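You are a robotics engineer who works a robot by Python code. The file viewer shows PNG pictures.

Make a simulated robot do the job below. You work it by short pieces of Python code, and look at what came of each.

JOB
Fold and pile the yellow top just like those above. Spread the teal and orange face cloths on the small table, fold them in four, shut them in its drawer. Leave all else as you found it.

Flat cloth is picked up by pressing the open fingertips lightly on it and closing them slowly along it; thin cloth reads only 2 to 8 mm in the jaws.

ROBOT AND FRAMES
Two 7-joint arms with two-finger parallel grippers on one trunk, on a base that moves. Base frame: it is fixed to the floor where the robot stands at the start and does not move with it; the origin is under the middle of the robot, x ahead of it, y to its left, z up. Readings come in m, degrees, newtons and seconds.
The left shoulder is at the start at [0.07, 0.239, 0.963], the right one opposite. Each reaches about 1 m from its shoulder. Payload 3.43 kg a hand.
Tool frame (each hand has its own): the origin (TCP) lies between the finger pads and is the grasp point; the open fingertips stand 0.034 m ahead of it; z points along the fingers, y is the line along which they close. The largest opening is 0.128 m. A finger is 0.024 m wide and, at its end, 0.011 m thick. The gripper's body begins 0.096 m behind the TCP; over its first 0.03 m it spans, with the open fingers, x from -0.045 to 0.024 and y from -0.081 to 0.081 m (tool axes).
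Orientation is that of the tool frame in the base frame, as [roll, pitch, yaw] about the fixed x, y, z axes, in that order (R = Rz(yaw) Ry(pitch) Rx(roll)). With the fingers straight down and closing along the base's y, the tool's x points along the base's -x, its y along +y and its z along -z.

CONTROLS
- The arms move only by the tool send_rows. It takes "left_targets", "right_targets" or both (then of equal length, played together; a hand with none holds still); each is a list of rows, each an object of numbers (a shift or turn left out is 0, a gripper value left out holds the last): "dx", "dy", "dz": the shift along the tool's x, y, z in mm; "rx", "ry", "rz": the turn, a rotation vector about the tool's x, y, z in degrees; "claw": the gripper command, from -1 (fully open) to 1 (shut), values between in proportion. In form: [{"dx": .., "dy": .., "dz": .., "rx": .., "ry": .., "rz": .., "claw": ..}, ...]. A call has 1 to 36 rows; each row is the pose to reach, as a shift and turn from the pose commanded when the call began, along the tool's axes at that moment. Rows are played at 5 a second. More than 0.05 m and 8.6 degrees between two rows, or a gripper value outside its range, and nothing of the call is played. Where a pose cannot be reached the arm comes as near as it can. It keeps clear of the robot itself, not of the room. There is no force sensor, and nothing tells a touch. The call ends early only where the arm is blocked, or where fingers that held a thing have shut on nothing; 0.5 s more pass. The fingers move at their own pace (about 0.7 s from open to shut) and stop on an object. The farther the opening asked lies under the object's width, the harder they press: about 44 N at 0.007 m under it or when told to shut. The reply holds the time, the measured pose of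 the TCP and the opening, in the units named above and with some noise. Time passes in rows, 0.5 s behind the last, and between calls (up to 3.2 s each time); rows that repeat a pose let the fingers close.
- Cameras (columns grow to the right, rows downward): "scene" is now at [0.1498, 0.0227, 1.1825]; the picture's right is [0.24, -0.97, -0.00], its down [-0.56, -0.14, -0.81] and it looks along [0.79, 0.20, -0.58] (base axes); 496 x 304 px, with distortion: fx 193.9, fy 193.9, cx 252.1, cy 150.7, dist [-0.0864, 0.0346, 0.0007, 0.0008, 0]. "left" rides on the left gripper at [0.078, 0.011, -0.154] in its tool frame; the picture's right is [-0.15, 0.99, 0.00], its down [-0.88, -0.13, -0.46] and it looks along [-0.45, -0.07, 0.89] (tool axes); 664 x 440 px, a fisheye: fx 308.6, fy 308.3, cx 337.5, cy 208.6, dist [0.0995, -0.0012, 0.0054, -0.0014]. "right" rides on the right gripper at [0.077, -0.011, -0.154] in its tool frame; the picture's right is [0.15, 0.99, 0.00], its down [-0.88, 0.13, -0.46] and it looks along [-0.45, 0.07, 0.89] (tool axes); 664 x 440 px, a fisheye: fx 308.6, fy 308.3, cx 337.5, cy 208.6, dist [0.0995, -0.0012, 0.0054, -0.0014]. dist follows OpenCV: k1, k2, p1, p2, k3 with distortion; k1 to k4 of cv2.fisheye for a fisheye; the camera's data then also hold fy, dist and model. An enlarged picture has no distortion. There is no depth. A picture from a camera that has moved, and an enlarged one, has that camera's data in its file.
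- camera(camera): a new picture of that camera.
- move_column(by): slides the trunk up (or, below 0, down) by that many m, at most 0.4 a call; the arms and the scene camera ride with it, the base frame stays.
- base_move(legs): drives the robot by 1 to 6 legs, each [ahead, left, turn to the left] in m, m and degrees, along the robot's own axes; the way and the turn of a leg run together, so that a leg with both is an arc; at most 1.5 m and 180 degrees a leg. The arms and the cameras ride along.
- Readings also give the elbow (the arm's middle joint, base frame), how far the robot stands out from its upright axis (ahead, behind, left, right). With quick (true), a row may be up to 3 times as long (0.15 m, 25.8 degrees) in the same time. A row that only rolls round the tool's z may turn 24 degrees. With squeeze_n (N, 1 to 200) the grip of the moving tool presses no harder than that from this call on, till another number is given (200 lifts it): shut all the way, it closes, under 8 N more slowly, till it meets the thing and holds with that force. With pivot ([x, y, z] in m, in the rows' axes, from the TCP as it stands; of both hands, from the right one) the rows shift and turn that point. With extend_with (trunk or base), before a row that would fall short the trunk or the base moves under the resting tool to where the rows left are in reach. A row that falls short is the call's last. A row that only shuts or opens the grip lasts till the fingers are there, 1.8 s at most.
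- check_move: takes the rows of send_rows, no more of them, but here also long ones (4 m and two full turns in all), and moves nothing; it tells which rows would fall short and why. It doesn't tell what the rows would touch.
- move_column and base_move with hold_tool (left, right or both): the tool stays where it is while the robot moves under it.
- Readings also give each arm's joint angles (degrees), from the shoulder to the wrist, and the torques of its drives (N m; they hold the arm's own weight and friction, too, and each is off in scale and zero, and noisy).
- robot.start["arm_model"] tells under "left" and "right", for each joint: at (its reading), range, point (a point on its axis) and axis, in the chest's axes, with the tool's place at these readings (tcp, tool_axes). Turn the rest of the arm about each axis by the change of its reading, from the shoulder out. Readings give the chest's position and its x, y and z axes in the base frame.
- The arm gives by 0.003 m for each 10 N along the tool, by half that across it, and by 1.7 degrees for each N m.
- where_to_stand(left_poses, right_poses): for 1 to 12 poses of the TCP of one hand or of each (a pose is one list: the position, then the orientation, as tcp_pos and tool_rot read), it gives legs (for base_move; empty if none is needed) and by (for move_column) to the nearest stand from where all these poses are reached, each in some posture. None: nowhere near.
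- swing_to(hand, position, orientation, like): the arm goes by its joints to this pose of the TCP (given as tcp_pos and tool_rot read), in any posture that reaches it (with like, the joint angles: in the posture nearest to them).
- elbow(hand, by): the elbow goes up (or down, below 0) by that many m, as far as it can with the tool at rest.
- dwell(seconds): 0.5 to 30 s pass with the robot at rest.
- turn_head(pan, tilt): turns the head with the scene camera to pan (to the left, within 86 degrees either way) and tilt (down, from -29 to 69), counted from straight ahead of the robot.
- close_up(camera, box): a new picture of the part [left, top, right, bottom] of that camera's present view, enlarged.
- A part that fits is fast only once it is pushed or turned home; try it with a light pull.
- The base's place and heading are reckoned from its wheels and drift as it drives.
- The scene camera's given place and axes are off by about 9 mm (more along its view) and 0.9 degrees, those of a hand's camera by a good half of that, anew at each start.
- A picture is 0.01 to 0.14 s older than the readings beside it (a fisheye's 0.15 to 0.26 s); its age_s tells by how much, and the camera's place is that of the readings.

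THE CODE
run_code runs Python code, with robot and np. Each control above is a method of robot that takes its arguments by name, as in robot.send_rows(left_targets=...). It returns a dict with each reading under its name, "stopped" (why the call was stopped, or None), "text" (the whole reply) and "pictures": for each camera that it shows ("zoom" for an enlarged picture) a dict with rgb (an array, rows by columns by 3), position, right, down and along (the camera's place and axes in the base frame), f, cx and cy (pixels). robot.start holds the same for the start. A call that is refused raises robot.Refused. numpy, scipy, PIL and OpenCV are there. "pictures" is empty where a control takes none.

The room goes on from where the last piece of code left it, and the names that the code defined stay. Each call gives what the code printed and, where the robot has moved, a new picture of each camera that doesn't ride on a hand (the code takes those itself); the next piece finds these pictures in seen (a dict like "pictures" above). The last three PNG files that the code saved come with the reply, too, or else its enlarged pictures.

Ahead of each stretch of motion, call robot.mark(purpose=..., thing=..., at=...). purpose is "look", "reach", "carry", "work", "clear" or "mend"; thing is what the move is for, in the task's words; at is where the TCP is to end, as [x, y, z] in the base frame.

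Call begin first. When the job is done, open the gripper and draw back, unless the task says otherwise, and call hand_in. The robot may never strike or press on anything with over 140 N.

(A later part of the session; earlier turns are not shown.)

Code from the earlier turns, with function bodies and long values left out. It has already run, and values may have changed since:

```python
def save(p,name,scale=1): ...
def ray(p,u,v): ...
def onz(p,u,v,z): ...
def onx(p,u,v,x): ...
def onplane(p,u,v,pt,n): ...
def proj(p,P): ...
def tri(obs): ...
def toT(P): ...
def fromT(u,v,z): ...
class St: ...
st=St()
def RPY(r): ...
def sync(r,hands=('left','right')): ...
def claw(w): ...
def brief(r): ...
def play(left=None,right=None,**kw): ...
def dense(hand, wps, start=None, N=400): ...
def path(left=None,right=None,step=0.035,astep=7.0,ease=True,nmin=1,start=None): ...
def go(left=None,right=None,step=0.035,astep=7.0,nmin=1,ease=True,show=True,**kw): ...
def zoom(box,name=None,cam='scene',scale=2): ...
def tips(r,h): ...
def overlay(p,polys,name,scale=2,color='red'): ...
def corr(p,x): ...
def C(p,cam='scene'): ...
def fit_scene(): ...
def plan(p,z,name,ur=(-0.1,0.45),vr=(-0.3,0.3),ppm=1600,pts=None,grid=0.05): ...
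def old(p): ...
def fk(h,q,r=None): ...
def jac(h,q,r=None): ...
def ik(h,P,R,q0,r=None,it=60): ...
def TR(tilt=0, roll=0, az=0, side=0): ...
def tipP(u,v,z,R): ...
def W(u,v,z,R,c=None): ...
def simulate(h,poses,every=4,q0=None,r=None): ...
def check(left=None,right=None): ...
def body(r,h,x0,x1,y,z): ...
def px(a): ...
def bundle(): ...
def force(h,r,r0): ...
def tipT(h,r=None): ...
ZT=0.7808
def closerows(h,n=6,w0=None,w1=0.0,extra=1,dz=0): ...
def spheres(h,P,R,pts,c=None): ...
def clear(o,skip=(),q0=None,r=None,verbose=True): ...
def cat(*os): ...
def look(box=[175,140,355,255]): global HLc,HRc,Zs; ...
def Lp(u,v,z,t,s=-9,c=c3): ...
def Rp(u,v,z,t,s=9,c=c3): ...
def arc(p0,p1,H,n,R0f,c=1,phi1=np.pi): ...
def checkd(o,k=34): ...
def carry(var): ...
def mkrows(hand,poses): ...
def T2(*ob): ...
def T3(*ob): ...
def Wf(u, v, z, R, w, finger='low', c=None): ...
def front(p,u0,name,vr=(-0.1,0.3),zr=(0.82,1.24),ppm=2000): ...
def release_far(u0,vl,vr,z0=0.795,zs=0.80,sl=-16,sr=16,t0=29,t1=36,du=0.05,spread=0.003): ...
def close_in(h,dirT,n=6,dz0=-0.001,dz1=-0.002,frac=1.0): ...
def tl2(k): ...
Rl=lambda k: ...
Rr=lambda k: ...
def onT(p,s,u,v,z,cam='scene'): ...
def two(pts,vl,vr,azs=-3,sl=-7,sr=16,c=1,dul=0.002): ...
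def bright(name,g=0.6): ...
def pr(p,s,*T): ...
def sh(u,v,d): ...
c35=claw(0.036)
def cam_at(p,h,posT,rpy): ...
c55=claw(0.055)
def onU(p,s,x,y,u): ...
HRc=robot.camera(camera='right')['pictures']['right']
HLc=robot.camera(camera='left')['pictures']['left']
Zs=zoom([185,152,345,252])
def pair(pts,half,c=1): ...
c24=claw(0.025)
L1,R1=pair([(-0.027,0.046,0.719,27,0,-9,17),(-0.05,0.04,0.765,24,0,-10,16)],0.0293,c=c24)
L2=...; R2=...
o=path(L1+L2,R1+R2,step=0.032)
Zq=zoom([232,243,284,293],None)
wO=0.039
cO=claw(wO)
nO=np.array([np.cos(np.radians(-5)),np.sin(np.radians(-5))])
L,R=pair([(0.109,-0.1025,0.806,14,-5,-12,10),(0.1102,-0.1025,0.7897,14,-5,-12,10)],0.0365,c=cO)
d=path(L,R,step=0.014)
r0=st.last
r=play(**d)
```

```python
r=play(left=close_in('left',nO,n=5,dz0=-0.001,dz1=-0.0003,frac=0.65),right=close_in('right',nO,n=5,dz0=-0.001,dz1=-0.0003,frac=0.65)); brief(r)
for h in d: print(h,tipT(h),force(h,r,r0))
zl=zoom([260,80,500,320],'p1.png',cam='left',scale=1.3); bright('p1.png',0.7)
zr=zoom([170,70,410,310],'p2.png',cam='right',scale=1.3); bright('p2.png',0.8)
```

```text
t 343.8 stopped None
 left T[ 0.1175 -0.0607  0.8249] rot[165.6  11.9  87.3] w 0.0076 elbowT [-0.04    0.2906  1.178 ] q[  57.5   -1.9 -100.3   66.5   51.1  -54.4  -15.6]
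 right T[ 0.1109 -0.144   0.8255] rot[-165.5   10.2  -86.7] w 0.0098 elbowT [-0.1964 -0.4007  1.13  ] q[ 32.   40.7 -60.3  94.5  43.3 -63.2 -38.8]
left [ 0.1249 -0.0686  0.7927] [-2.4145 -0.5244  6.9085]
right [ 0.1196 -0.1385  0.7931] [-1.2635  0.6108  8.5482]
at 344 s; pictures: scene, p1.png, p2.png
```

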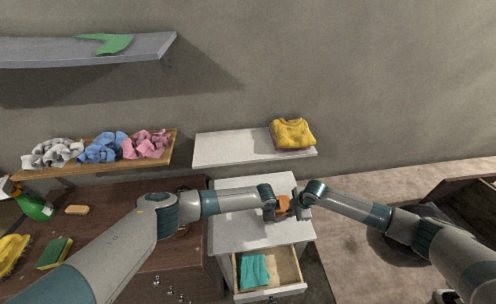

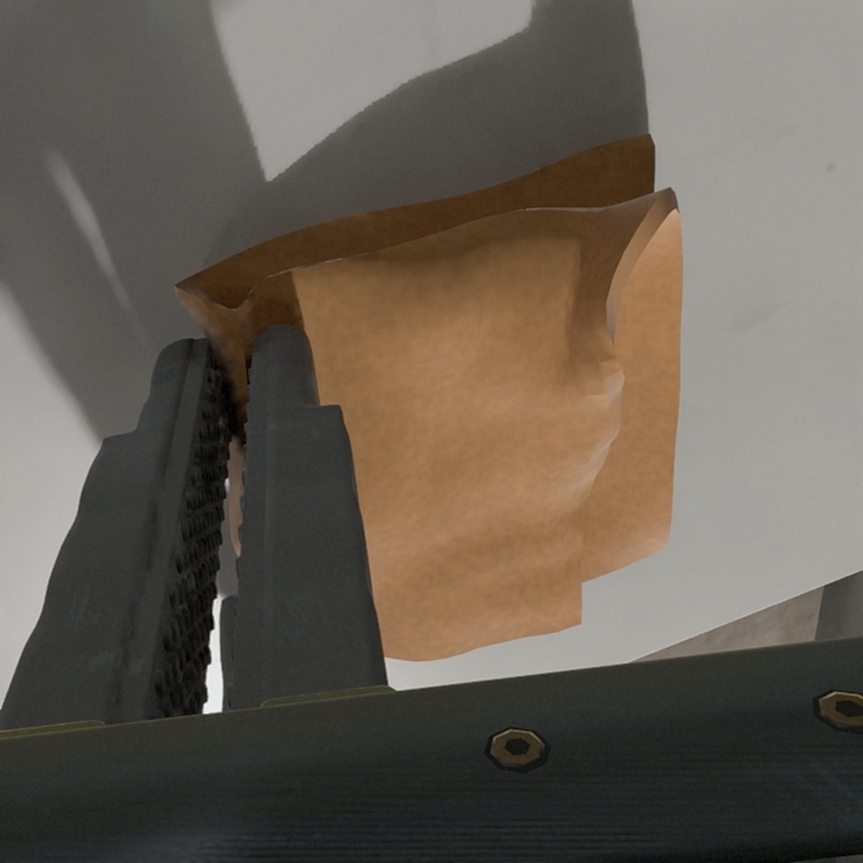

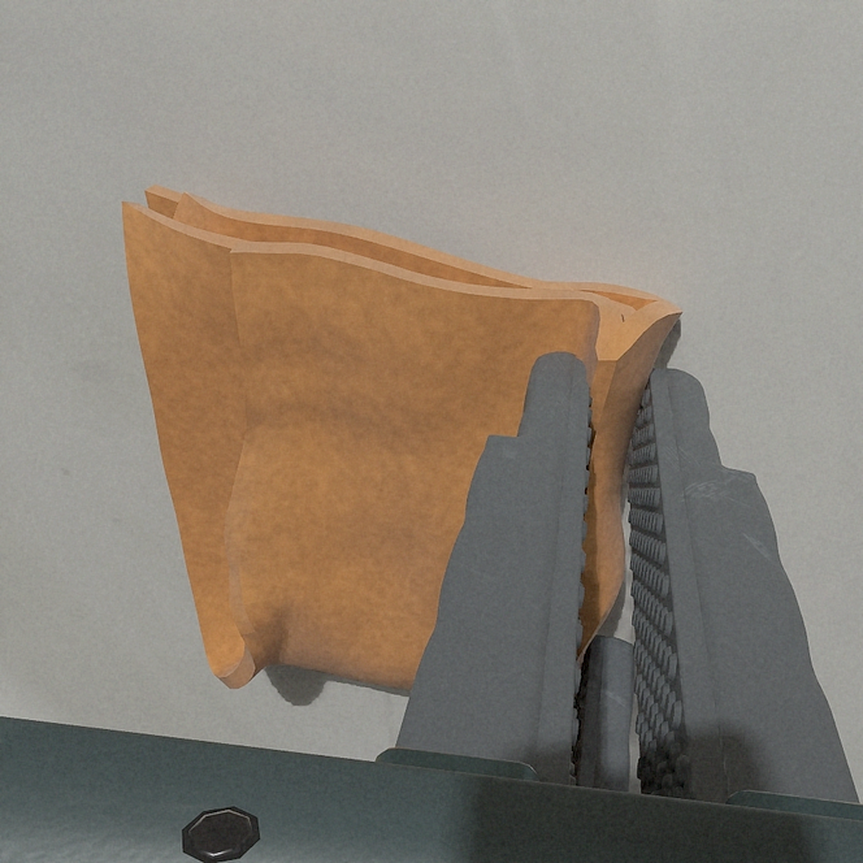

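```python
L,R=pair([(0.108,-0.092,0.800,14,-4,-12,10),(0.055,-0.060,0.803,14,-2,-12,10),(-0.028,-0.053,0.800,12,0,-13,9),(-0.057,-0.053,0.765,10,0,-13,9)],0.0352)
o=path(L,R,step=0.022); print(len(o['left'])); clear(o); checkd(o)
robot.mark(purpose='carry',thing='folded orange face cloth, into the drawer',at=[float(x) for x in o['right'][-1][0]])
r=play(**o); brief(r)
look([205,215,325,304])
```

```text
12
left joint margins [113.  22.  42.  46. 114.  47. 158.] end [  48.    8. -105.   95.   33.  -66.   10.]
right joint margins [ 85.  63.  81.  28. 121.  43. 134.] end [ 19.  43. -66. 113.  30. -69. -26.]
{('arms',): (0.02, 'body', 'body', 2)}
every row is in reach
t 347.4 stopped None
 left T[-0.0628 -0.0102  0.7978] rot[169.7  12.7  92.9] w 0.0076 elbowT [-0.084   0.3671  1.122 ] q[  48.2    8.3 -105.    95.8   32.7  -66.3   10.6]
 right T[-0.0632 -0.0933  0.7984] rot[-169.8    9.2  -82.9] w 0.0081 elbowT [-0.2713 -0.4167  1.104 ] q[ 19.   43.4 -65.6 113.6  29.6 -69.  -26.2]
at 348 s; pictures: scene, z3.png, z1.png, z2.png
```

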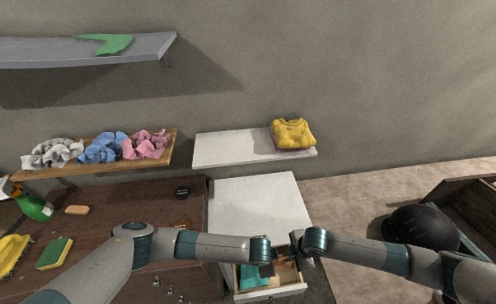

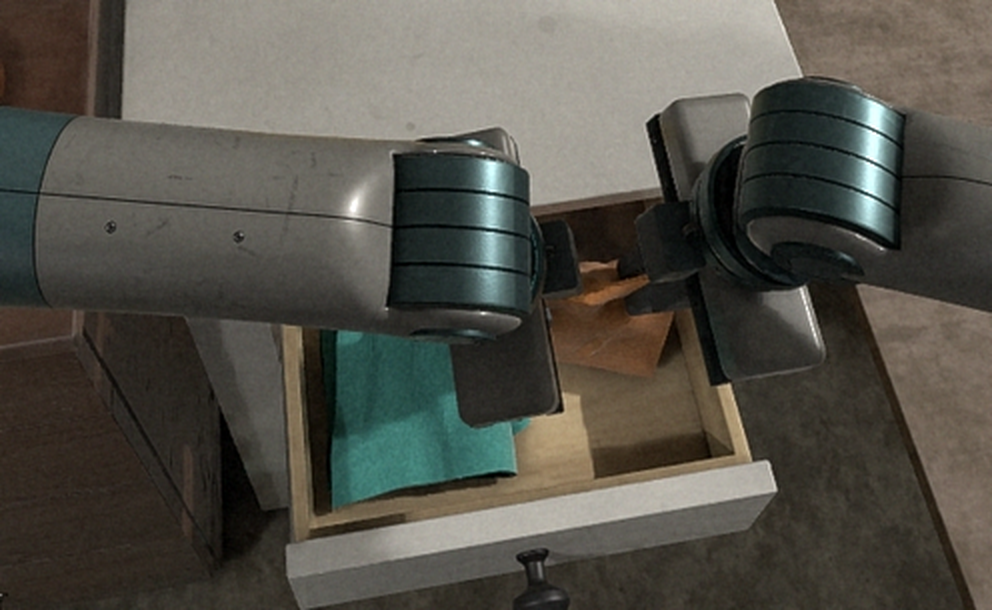

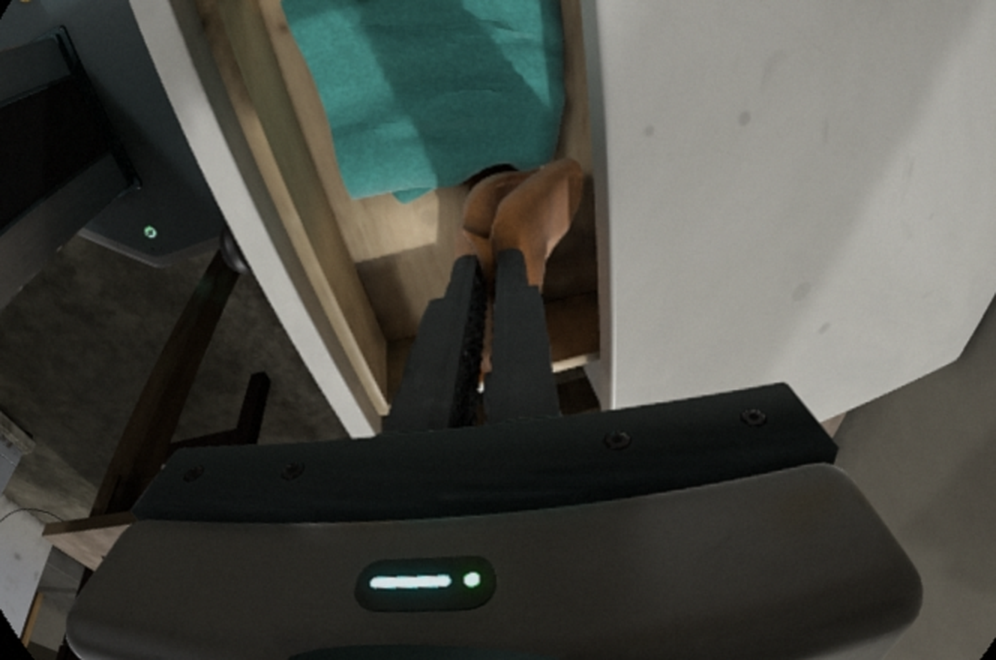

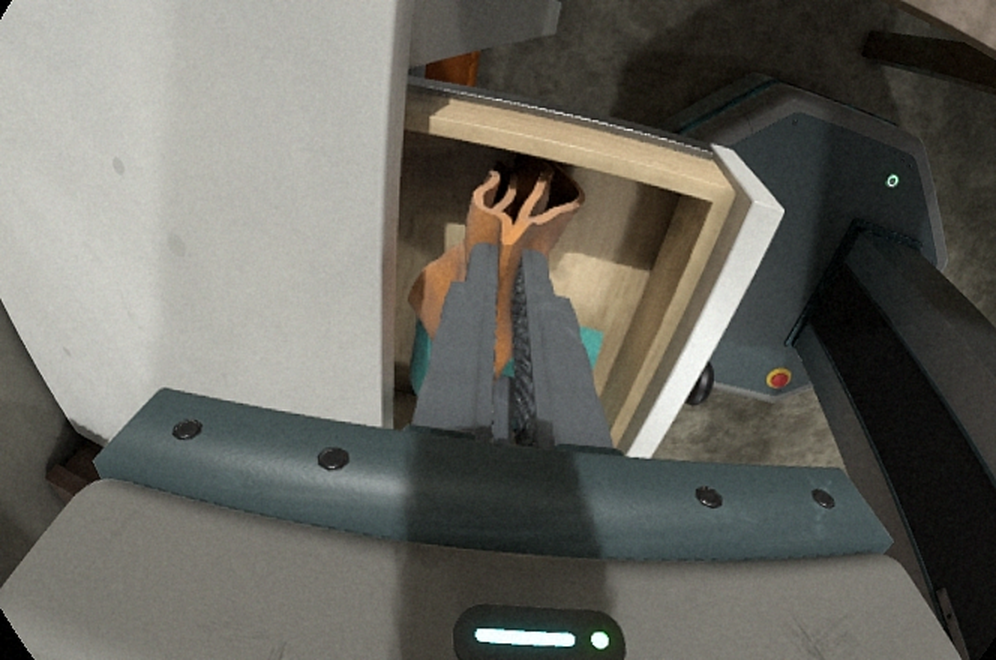

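```python
zl=zoom([270,85,410,225],'p1.png',cam='left',scale=1.3); bright('p1.png',0.55)
zr=zoom([255,85,415,245],'p2.png',cam='right',scale=1.3); bright('p2.png',0.6)
Zq=zoom([262,250,298,280],'p3.png',scale=3); bright('p3.png',0.6)
print('near corner',T3((C(HRc,'right'),1.5,584,197),(C(Zs),2,654,376)))
print('far tube end',onT(HLc,1.5,575,162,0.675,'left'),onT(HLc,1.5,575,162,0.69,'left'))
print(tipT('left'),tipT('right'))
```

```text
near corner (array([-0.0855, -0.0992,  0.6818]), [0.0001, 0.0001])
far tube end [ 0.0131 -0.0109  0.675 ] [ 0.0084 -0.0045  0.69  ]
[-0.0571 -0.0178  0.7652] [-0.0573 -0.0877  0.7654]
at 348 s; pictures: p1.png, p2.png, p3.png
```

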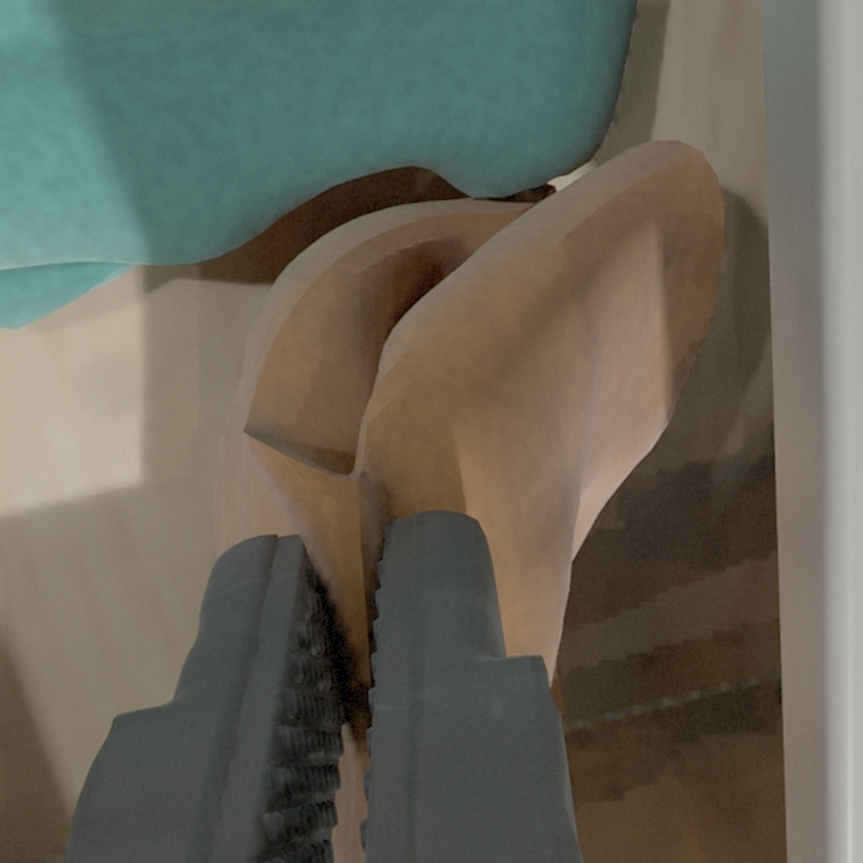

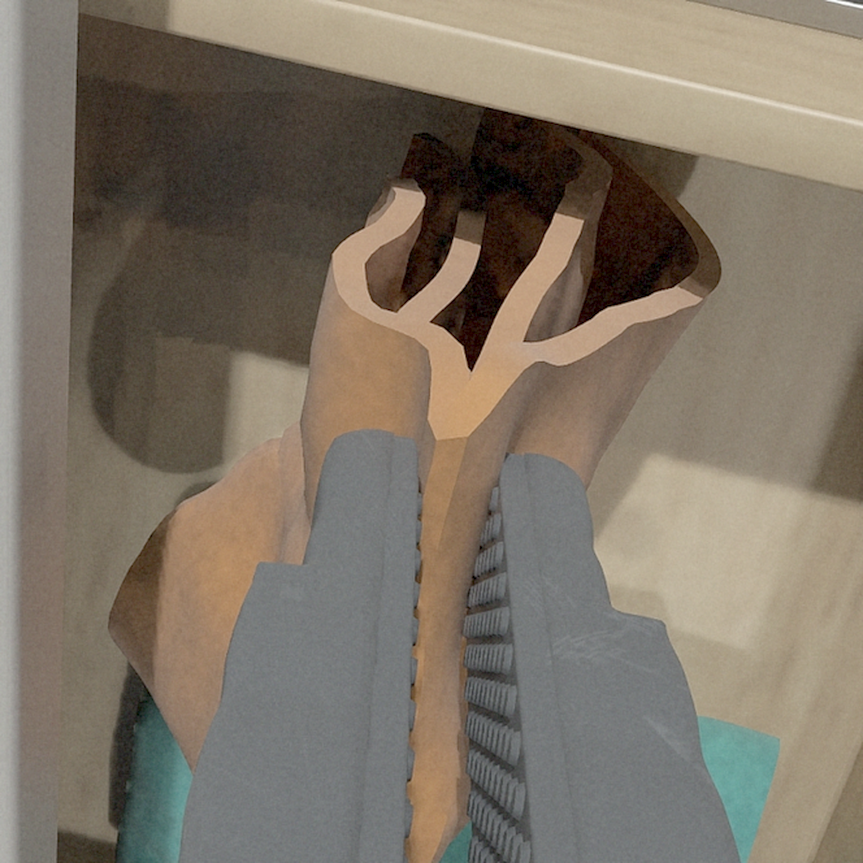

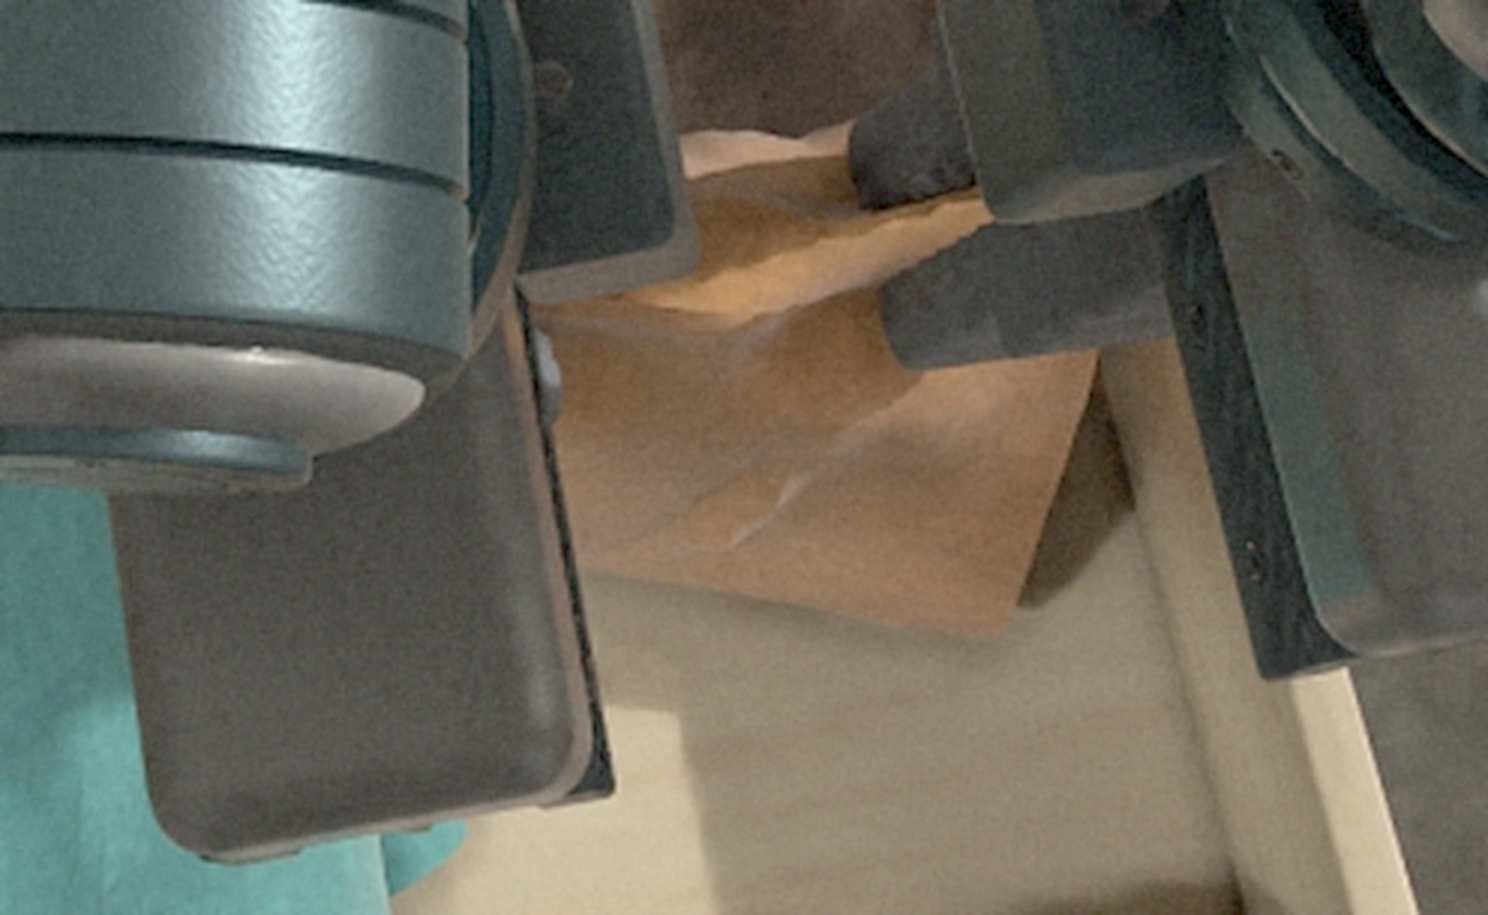

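```python
L,R=pair([(-0.060,-0.053,0.735,20,0,-13,9),(-0.066,-0.053,0.705,25,0,-13,9)],0.0352)
o=path(L,R,step=0.013,astep=5); clear(o); checkd(o)
robot.mark(purpose='carry',thing='folded orange face cloth, into the drawer',at=[float(x) for x in o['right'][-1][0]])
r=play(**o); brief(r)
look([205,215,325,304])
zl=zoom([250,80,470,300],'z1.png',cam='left',scale=1.3); bright('z1.png',0.55)
zr=zoom([215,80,435,300],'z2.png',cam='right',scale=1.3); bright('z2.png',0.6)
```

```text
left joint margins [105.  29.  36.  49. 134.  48. 152.] end [  39.    6. -111.   89.    7.  -66.   20.]
right joint margins [ 74.  64.  81.  31. 137.  48. 146.] end [  8.  41. -66. 107.   2. -55. -19.]
{('left', 'dfront'): (0.035, 'body', 6), ('left', 'dwall'): (0.039, 'finger', 6), ('right', 'dfront'): (0.037, 'body', 6), ('right', 'dwall'): (0.039, 'finger', 6), ('right', 'dR'): (0.022, 'finger', 6), ('arms',): (0.02, 'body', 'body', 0)}
every row is in reach
t 349.5 stopped None
 left T[-0.0801 -0.0104  0.7354] rot[154.8  12.   89.7] w 0.0073 elbowT [-0.1334  0.3547  1.075 ] q[  39.5    6.5 -110.6   89.7    7.3  -65.8   19.4]
 right T[-0.0804 -0.0923  0.7361] rot[-155.     8.2  -80.6] w 0.0078 elbowT [-0.3332 -0.4027  1.075 ] q[  7.6  41.  -65.5 107.4   2.7 -55.1 -19.5]
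at 350 s; pictures: scene, z3.png, z1.png, z2.png
```

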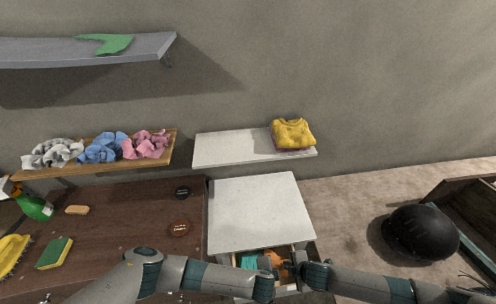

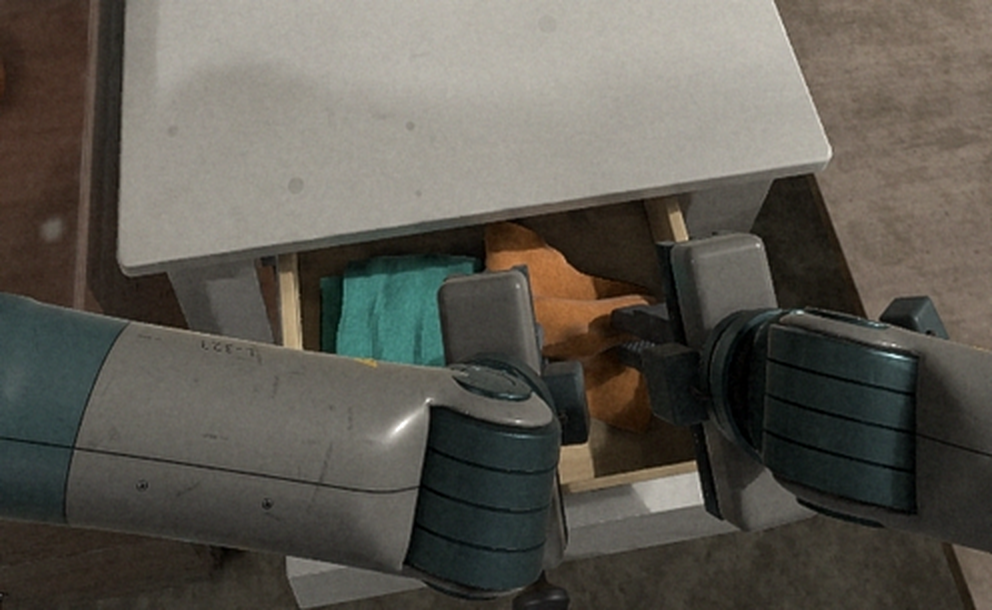

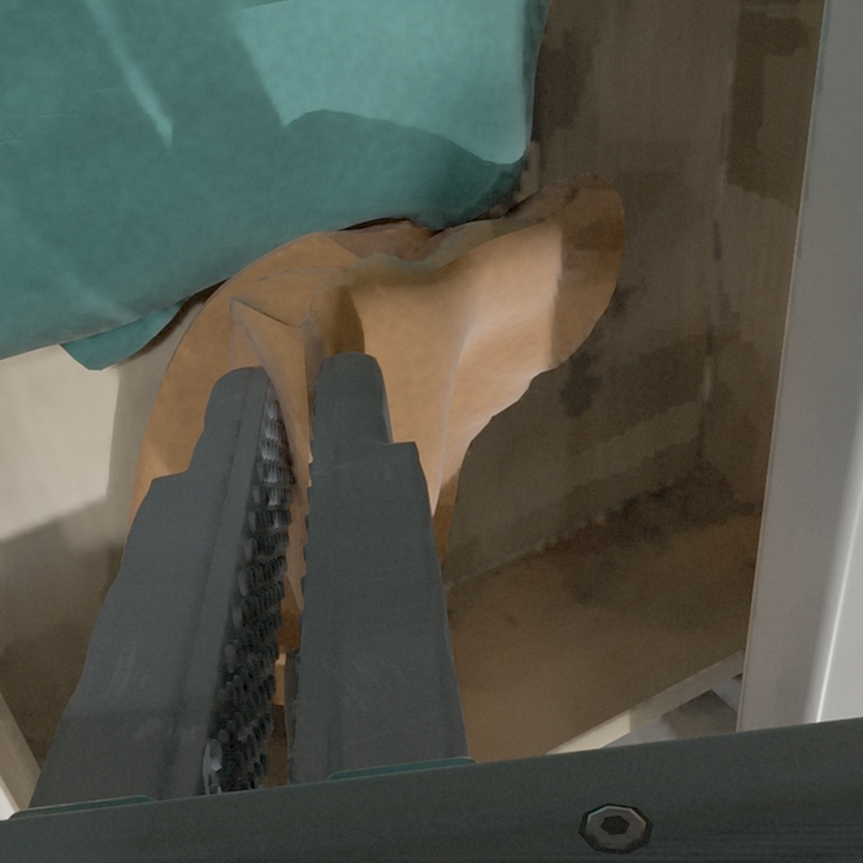

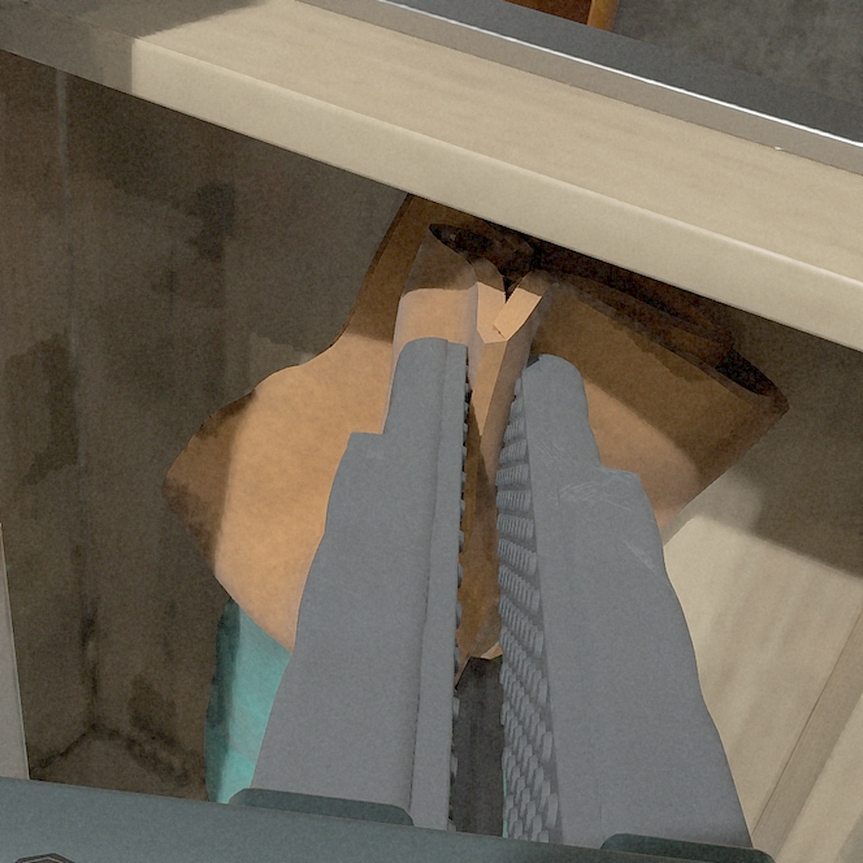

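```python
def LR(u,zl_,zr_,t,v=-0.053,half=0.0352,c=1):
    return W(u,v+half,zl_,TR(t,90,side=-13),c),W(u,v-half,zr_,TR(t,-90,side=9),c)
robot.mark(purpose='mend',thing='folded orange face cloth, in the drawer',at=[float(x) for x in LR(-0.006,0.695,0.677,22)[1][0]])
r0=st.last
l,r_=LR(-0.072,0.695,0.683,22)
o=path([l],[r_],step=0.011); clear(o)
r=play(**o); r1=r
print('z',tipT('right'),force('right',r,r0),force('left',r,r0))
for z in (0.679,0.676,0.673):
    f=force('right',st.last,r0)
    if f[2]>3.0 or tipT('right')[2]-toT(st.cmd['right'][0]+st.cmd['right'][1].apply([0,0,.034]))[2]>0.0018: break
    l,r_=LR(-0.072,0.694,z,22); r=play(left=[l],right=[r_])
    print(z,tipT('right'),force('right',r,r0),force('right',r,r1))
brief(r)
look([205,215,325,304])
zl=zoom([200,80,470,350],'z1.png',cam='left',scale=1.3); bright('z1.png',0.55)
zr=zoom([215,80,485,350],'z2.png',cam='right',scale=1.3); bright('z2.png',0.6)
```

```text
left joint margins [105.  29.  36.  55. 154.  50. 153.] end [  39.    6. -110.   88.   10.  -64.   18.]
right joint margins [ 74.  63.  81.  38. 158.  61. 151.] end [  9.  40. -66. 103.   6. -53. -21.]
{('left', 'dfront'): (0.031, 'body', 3), ('left', 'dwall'): (0.032, 'finger', 3), ('right', 'dfront'): (0.021, 'body', 3), ('right', 'dwall'): (0.029, 'finger', 3), ('right', 'dR'): (0.014, 'finger', 3), ('arms',): (0.021, 'body', 'body', 1)}
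z [-0.0723 -0.0863  0.6851] [-0.4634  0.2691  5.0711] [ 1.8407 -2.2816 -2.3544]
t 350.8 stopped None
 left T[-0.0845 -0.01    0.726 ] rot[157.3  12.3  90.3] w 0.0073 elbowT [-0.1345  0.3538  1.074 ] q[  39.3    6.4 -110.3   88.2    9.8  -63.8   18.5]
 right T[-0.085  -0.0919  0.7162] rot[-157.5    8.6  -80.7] w 0.0078 elbowT [-0.3297 -0.397   1.071 ] q[  8.3  40.1 -66.3 103.9   5.5 -53.2 -20.6]
at 351 s; pictures: scene, z3.png, z1.png, z2.png
```

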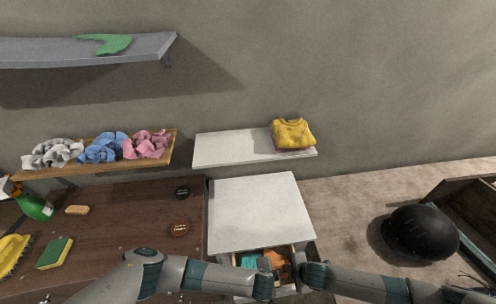

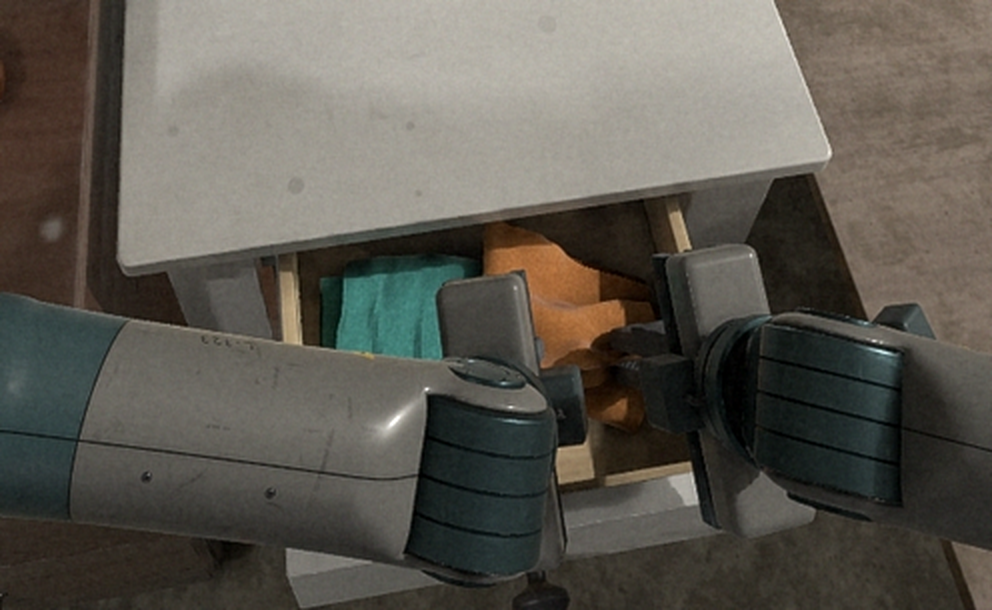

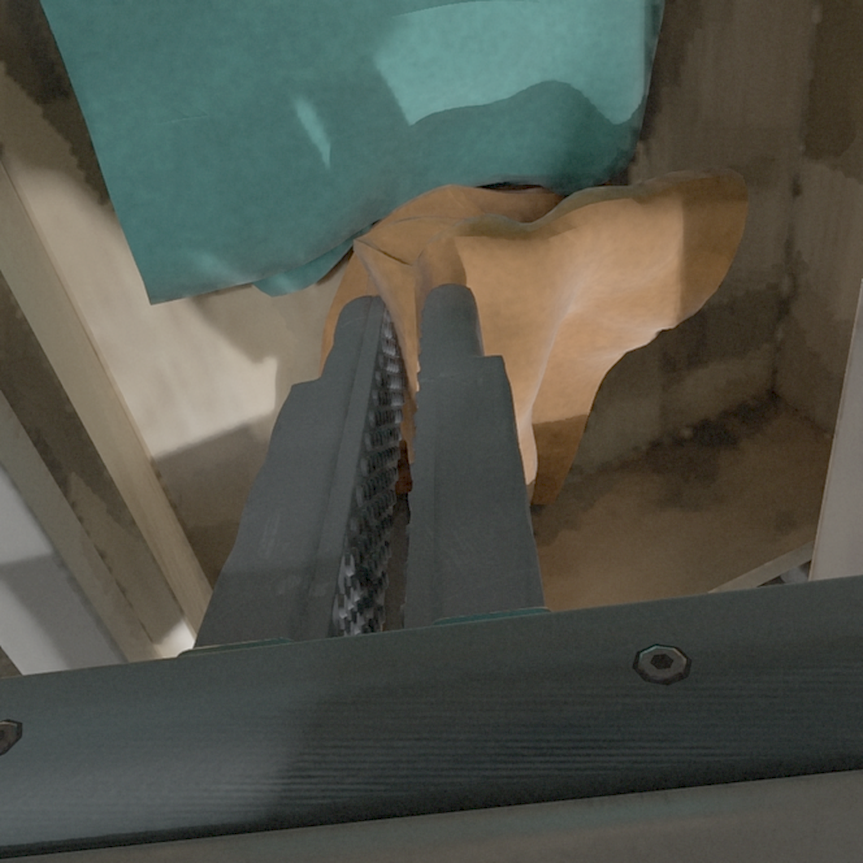

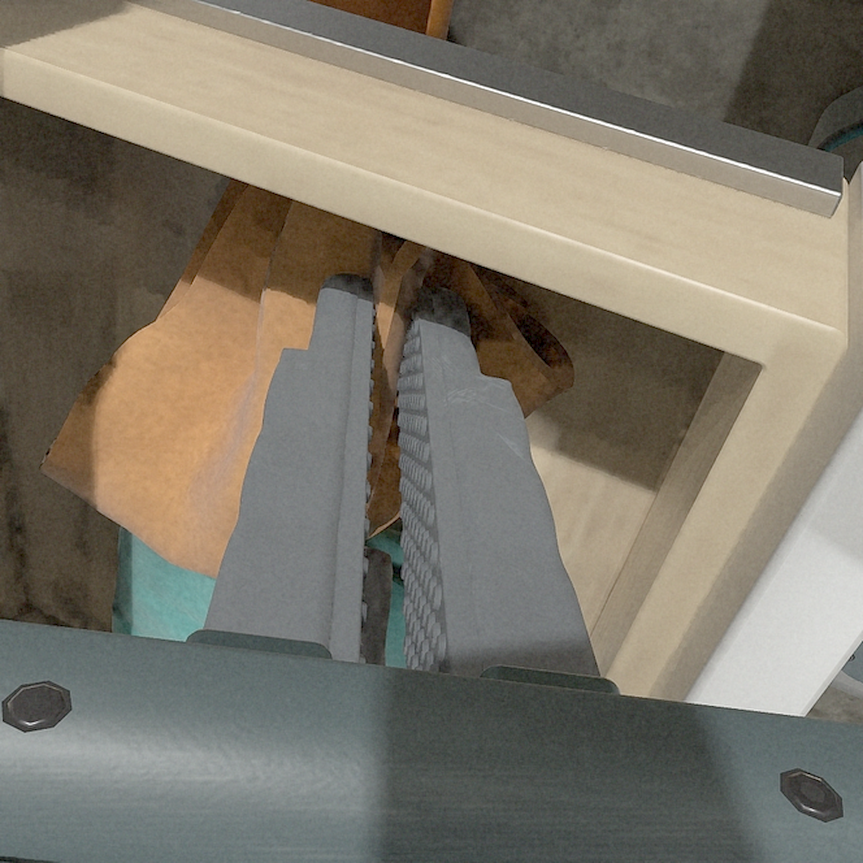

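```python
o=path([W(-0.034,-0.0215,0.695,TR(22,90,az=4,side=-14),1)],[W(-0.008,-0.087,0.683,TR(22,-90,az=4,side=9),1)],step=0.012)
clear(o)
r=play(**o); brief(r); print(tipT('right'),force('right',r,r1))
look([205,215,325,304])
zl=zoom([200,80,470,350],'z1.png',cam='left',scale=1.3); bright('z1.png',0.55)
zr=zoom([215,80,485,350],'z2.png',cam='right',scale=1.3); bright('z2.png',0.6)
```

```text
left joint margins [105.  28.  37.  57. 151.  52. 153.] end [  40.    5. -108.   83.   13.  -61.   19.]
right joint margins [ 75.  61.  78.  41. 148.  62. 143.] end [ 17.  38. -69.  96.  16. -50. -29.]
{('left', 'table'): (0.044, 'body', 6), ('left', 'dfront'): (0.03, 'body', 2), ('left', 'dwall'): (0.035, 'finger', 0), ('right', 'table'): (0.026, 'body', 6), ('right', 'dfront'): (0.02, 'body', 0), ('right', 'dwall'): (0.035, 'finger', 0), ('right', 'dR'): (0.014, 'finger', 6), ('arms',): (0.022, 'body', 'body', 2)}
t 352.8 stopped None
 left T[-0.045  -0.0139  0.7255] rot[157.4  12.7  94. ] w 0.0073 elbowT [-0.1273  0.3451  1.079 ] q[  40.2    5.3 -107.4   83.6   12.2  -61.7   18. ]
 right T[-0.0224 -0.0901  0.716 ] rot[-157.9    9.   -76.9] w 0.0078 elbowT [-0.2795 -0.3877  1.078 ] q[ 16.6  38.7 -68.3  97.4  15.7 -49.6 -28.7]
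[-0.0104 -0.0835  0.6849] [-6.0289  1.749  -1.5561]
at 353 s; pictures: scene, z3.png, z1.png, z2.png
```

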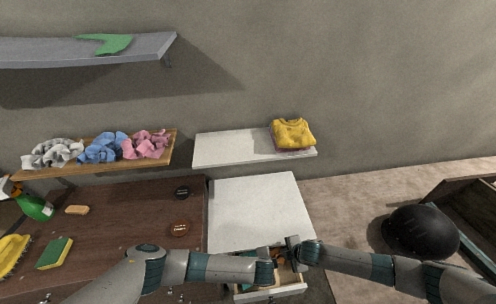

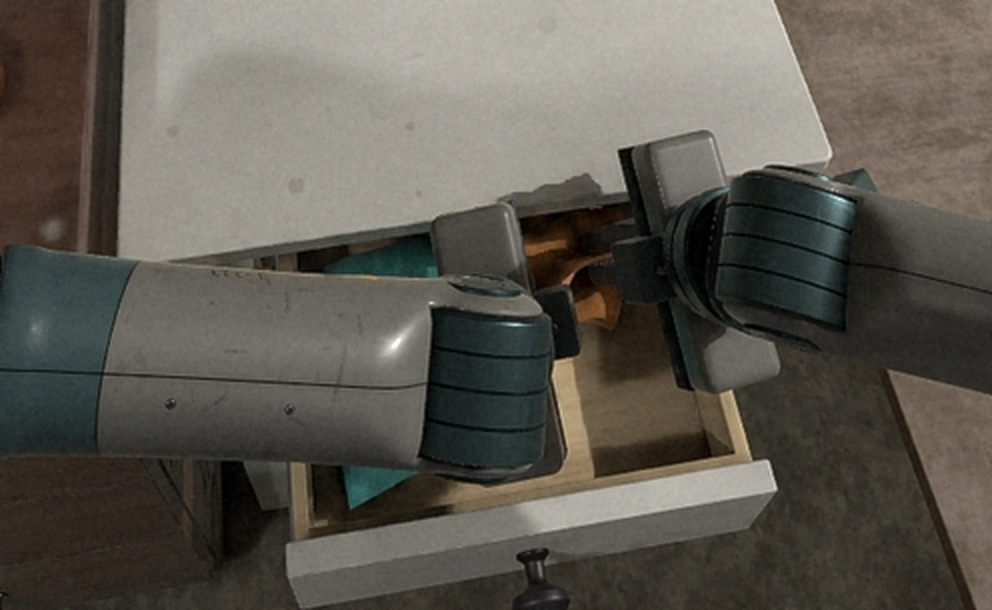

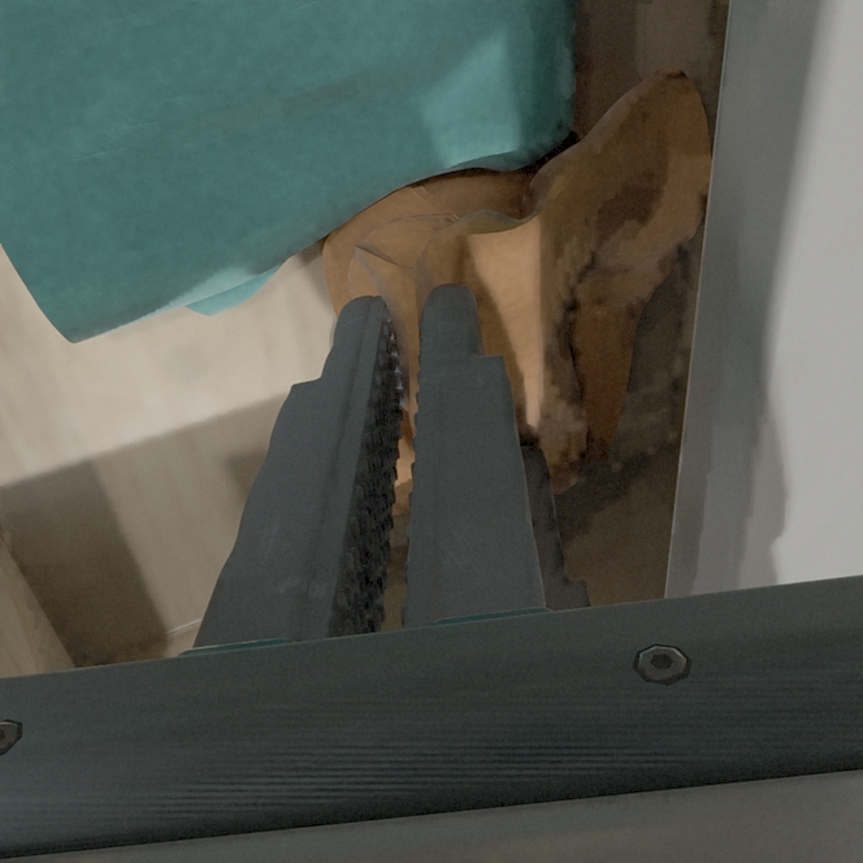

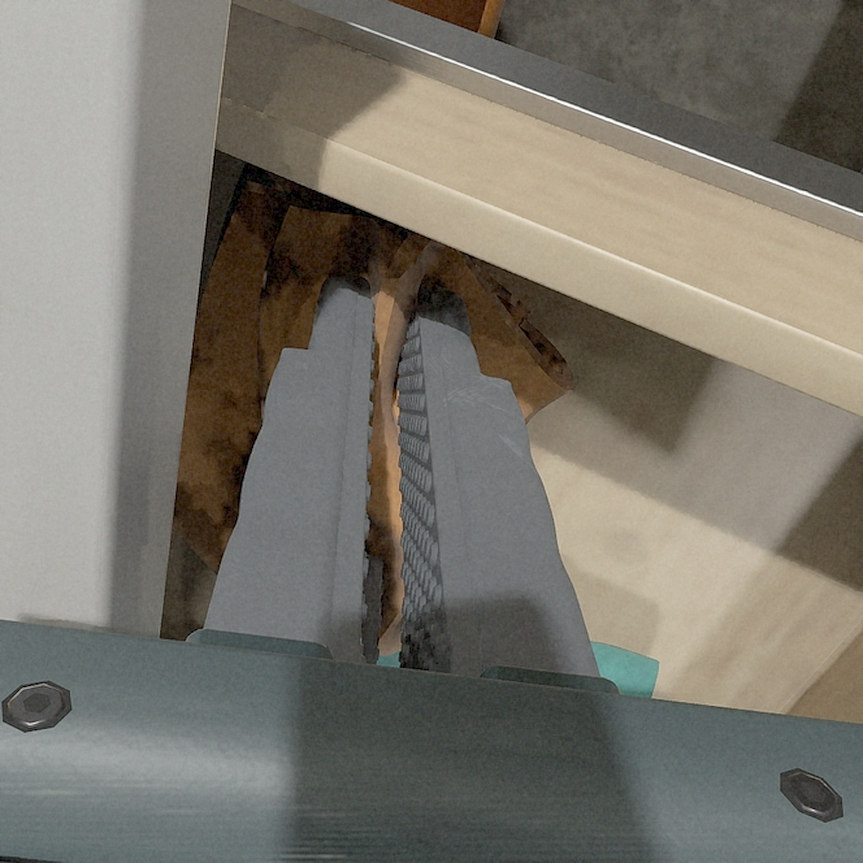

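```python
L,R=pair([(-0.043,-0.055,0.728,22,2,-13,9),(-0.068,-0.056,0.724,19,0,-13,9),(-0.094,-0.056,0.702,13,0,-13,9),(-0.108,-0.056,0.682,8,0,-13,9)],0.0352)
o=path(L,R,step=0.015,astep=5); clear(o); checkd(o)
robot.mark(purpose='carry',thing='folded orange face cloth, into the drawer',at=[float(x) for x in o['right'][-1][0]])
r=play(**o); brief(r)
look([205,215,325,304])
zl=zoom([250,80,520,350],'z1.png',cam='left',scale=1.3); bright('z1.png',0.55)
zr=zoom([150,80,420,350],'z2.png',cam='right',scale=1.3); bright('z2.png',0.6)
```

```text
left joint margins [106.  29.  39.  52. 136.  49. 154.] end [  40.    6. -108.   85.   28.  -59.   11.]
right joint margins [ 78.  62.  78.  34. 139.  55. 144.] end [ 14.  41. -69. 104.  25. -60. -26.]
{('left', 'table'): (0.051, 'body', 0), ('left', 'dfront'): (0.013, 'finger', 10), ('left', 'dwall'): (0.007, 'finger', 10), ('right', 'table'): (0.037, 'body', 0), ('right', 'dfront'): (0.013, 'finger', 10), ('right', 'dwall'): (0.007, 'finger', 10), ('right', 'dR'): (0.012, 'finger', 10), ('arms',): (0.02, 'body', 'body', 3)}
every row is in reach
t 355.7 stopped None
 left T[-0.1125 -0.0128  0.7152] rot[171.3  13.   93.5] w 0.0073 elbowT [-0.1277  0.3512  1.08  ] q[  40.4    6.  -108.6   86.1   26.8  -59.    11.9]
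 right T[-0.1134 -0.0955  0.7163] rot[-171.6    9.3  -83. ] w 0.0076 elbowT [-0.3021 -0.4026  1.083 ] q[ 13.2  41.2 -68.9 104.3  24.2 -59.3 -26.1]
at 356 s; pictures: scene, z3.png, z1.png, z2.png
```

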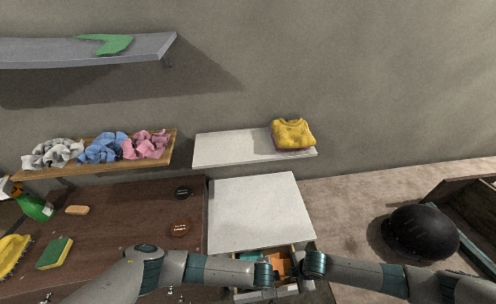

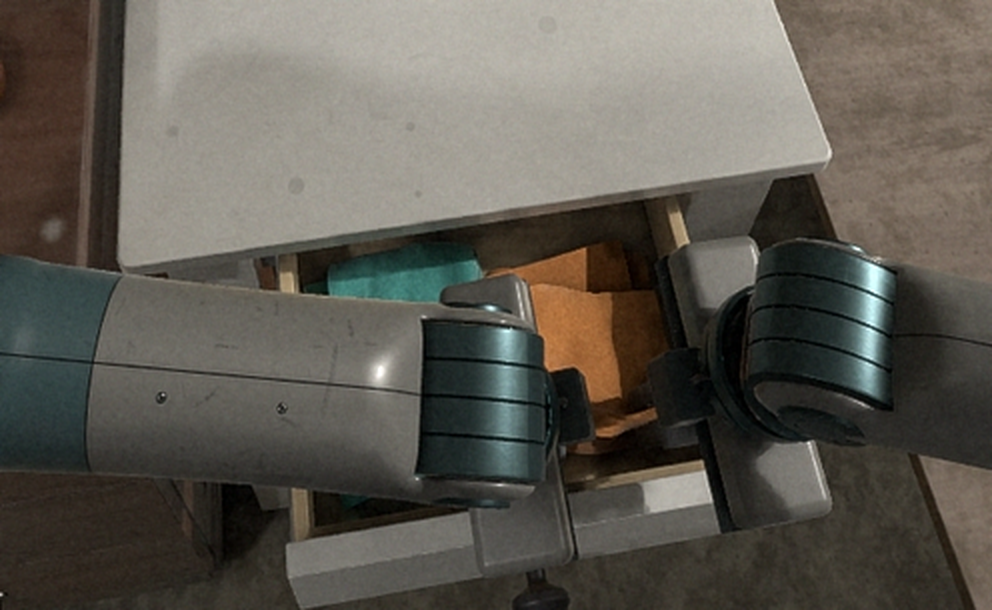

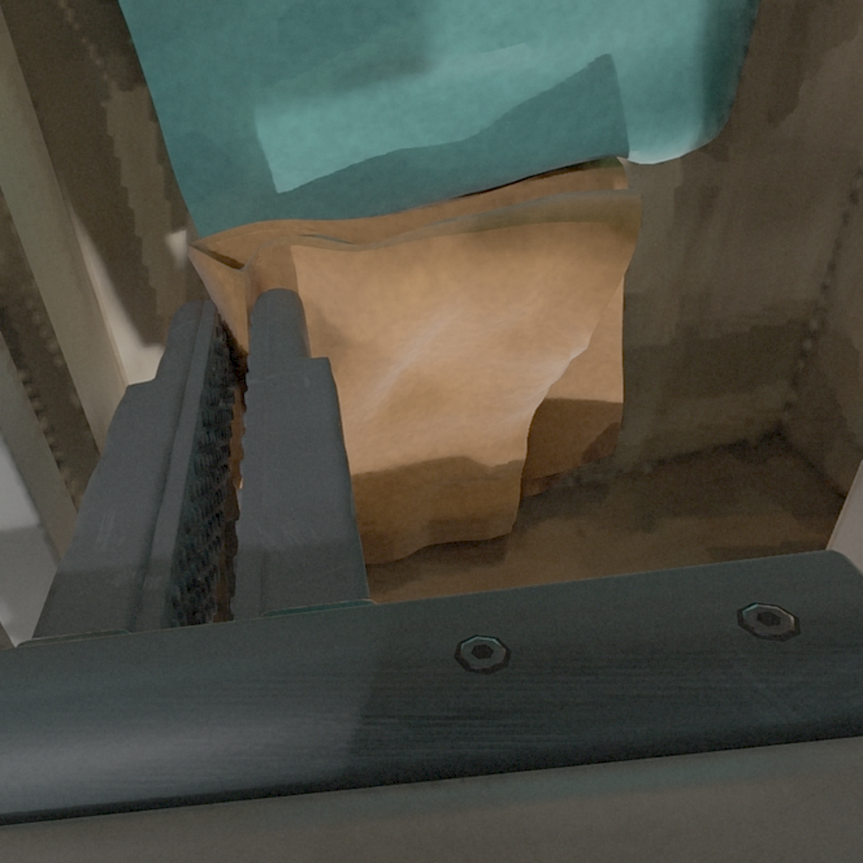

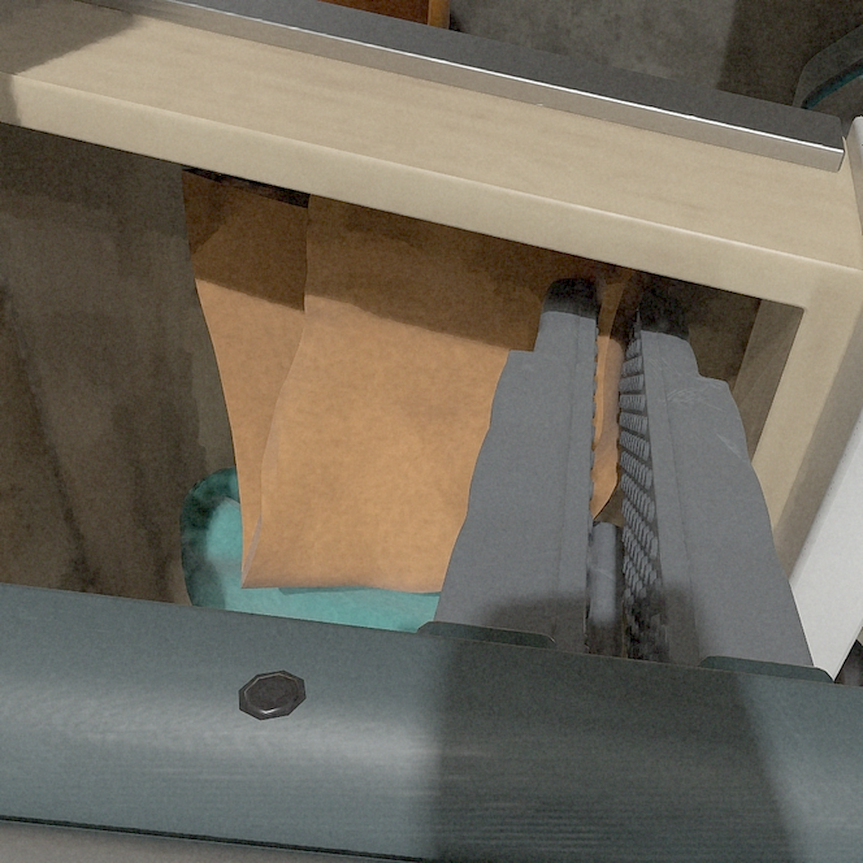

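```python
c25=claw(0.025)
La,Ra=pair([(-0.1035,-0.056,0.684,7,0,-13,9),(-0.099,-0.056,0.688,6,0,-13,9)],0.0352,c=c25)
a={'left':La,'right':Ra}
Lb,Rb=pair([(-0.097,-0.056,0.71,5,0,-13,9),(-0.10,-0.056,0.762,5,0,-13,9)],0.0352,c=c25)
b=path(Lb,Rb,step=0.022,ease=False,start={h:a[h][-1] for h in a})
c=path([W(-0.105,0.05,0.80,TR(3,88,side=-13),c25),W(-0.12,0.16,0.825,TR(1,80,side=-9),c35),W(-0.13,0.21,0.825,TR(0,75,side=-8),c55)],
       [W(-0.125,-0.085,0.785,TR(6,-70,side=8),c35),W(-0.19,-0.035,0.782,TR(9,-28,side=3),c55),W(-0.203,-0.0005,0.735,TR(15,0),c55)],step=0.035,astep=7.5,start={h:b[h][-1] for h in b})
o=cat(a,b,c); print(len(o['left'])); clear(o); checkd(o)
```

```text
20
left joint margins [107.  29.  39.  20. 123.  43. 152.] end [  51.   38. -104.  124.   41.  -71.   20.]
right joint margins [ 53.  44.  78.  17. 131.  24. 116.] end [-13.  21. -52. 118. -10. -84.  56.]
{('left', 'dresser'): (0.034, 'finger', 19), ('left', 'table'): (0.047, 'body', 1), ('left', 'dfront'): (0.006, 'finger', 0), ('left', 'dwall'): (0.002, 'finger', 0), ('right', 'table'): (0.049, 'body', 1), ('right', 'dfront'): (0.006, 'finger', 0), ('right', 'dwall'): (0.002, 'finger', 0), ('right', 'dR'): (0.012, 'finger', 0), ('arms',): (0.02, 'body', 'body', 0)}
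every row is in reach
at 356 s; pictures: scene
```

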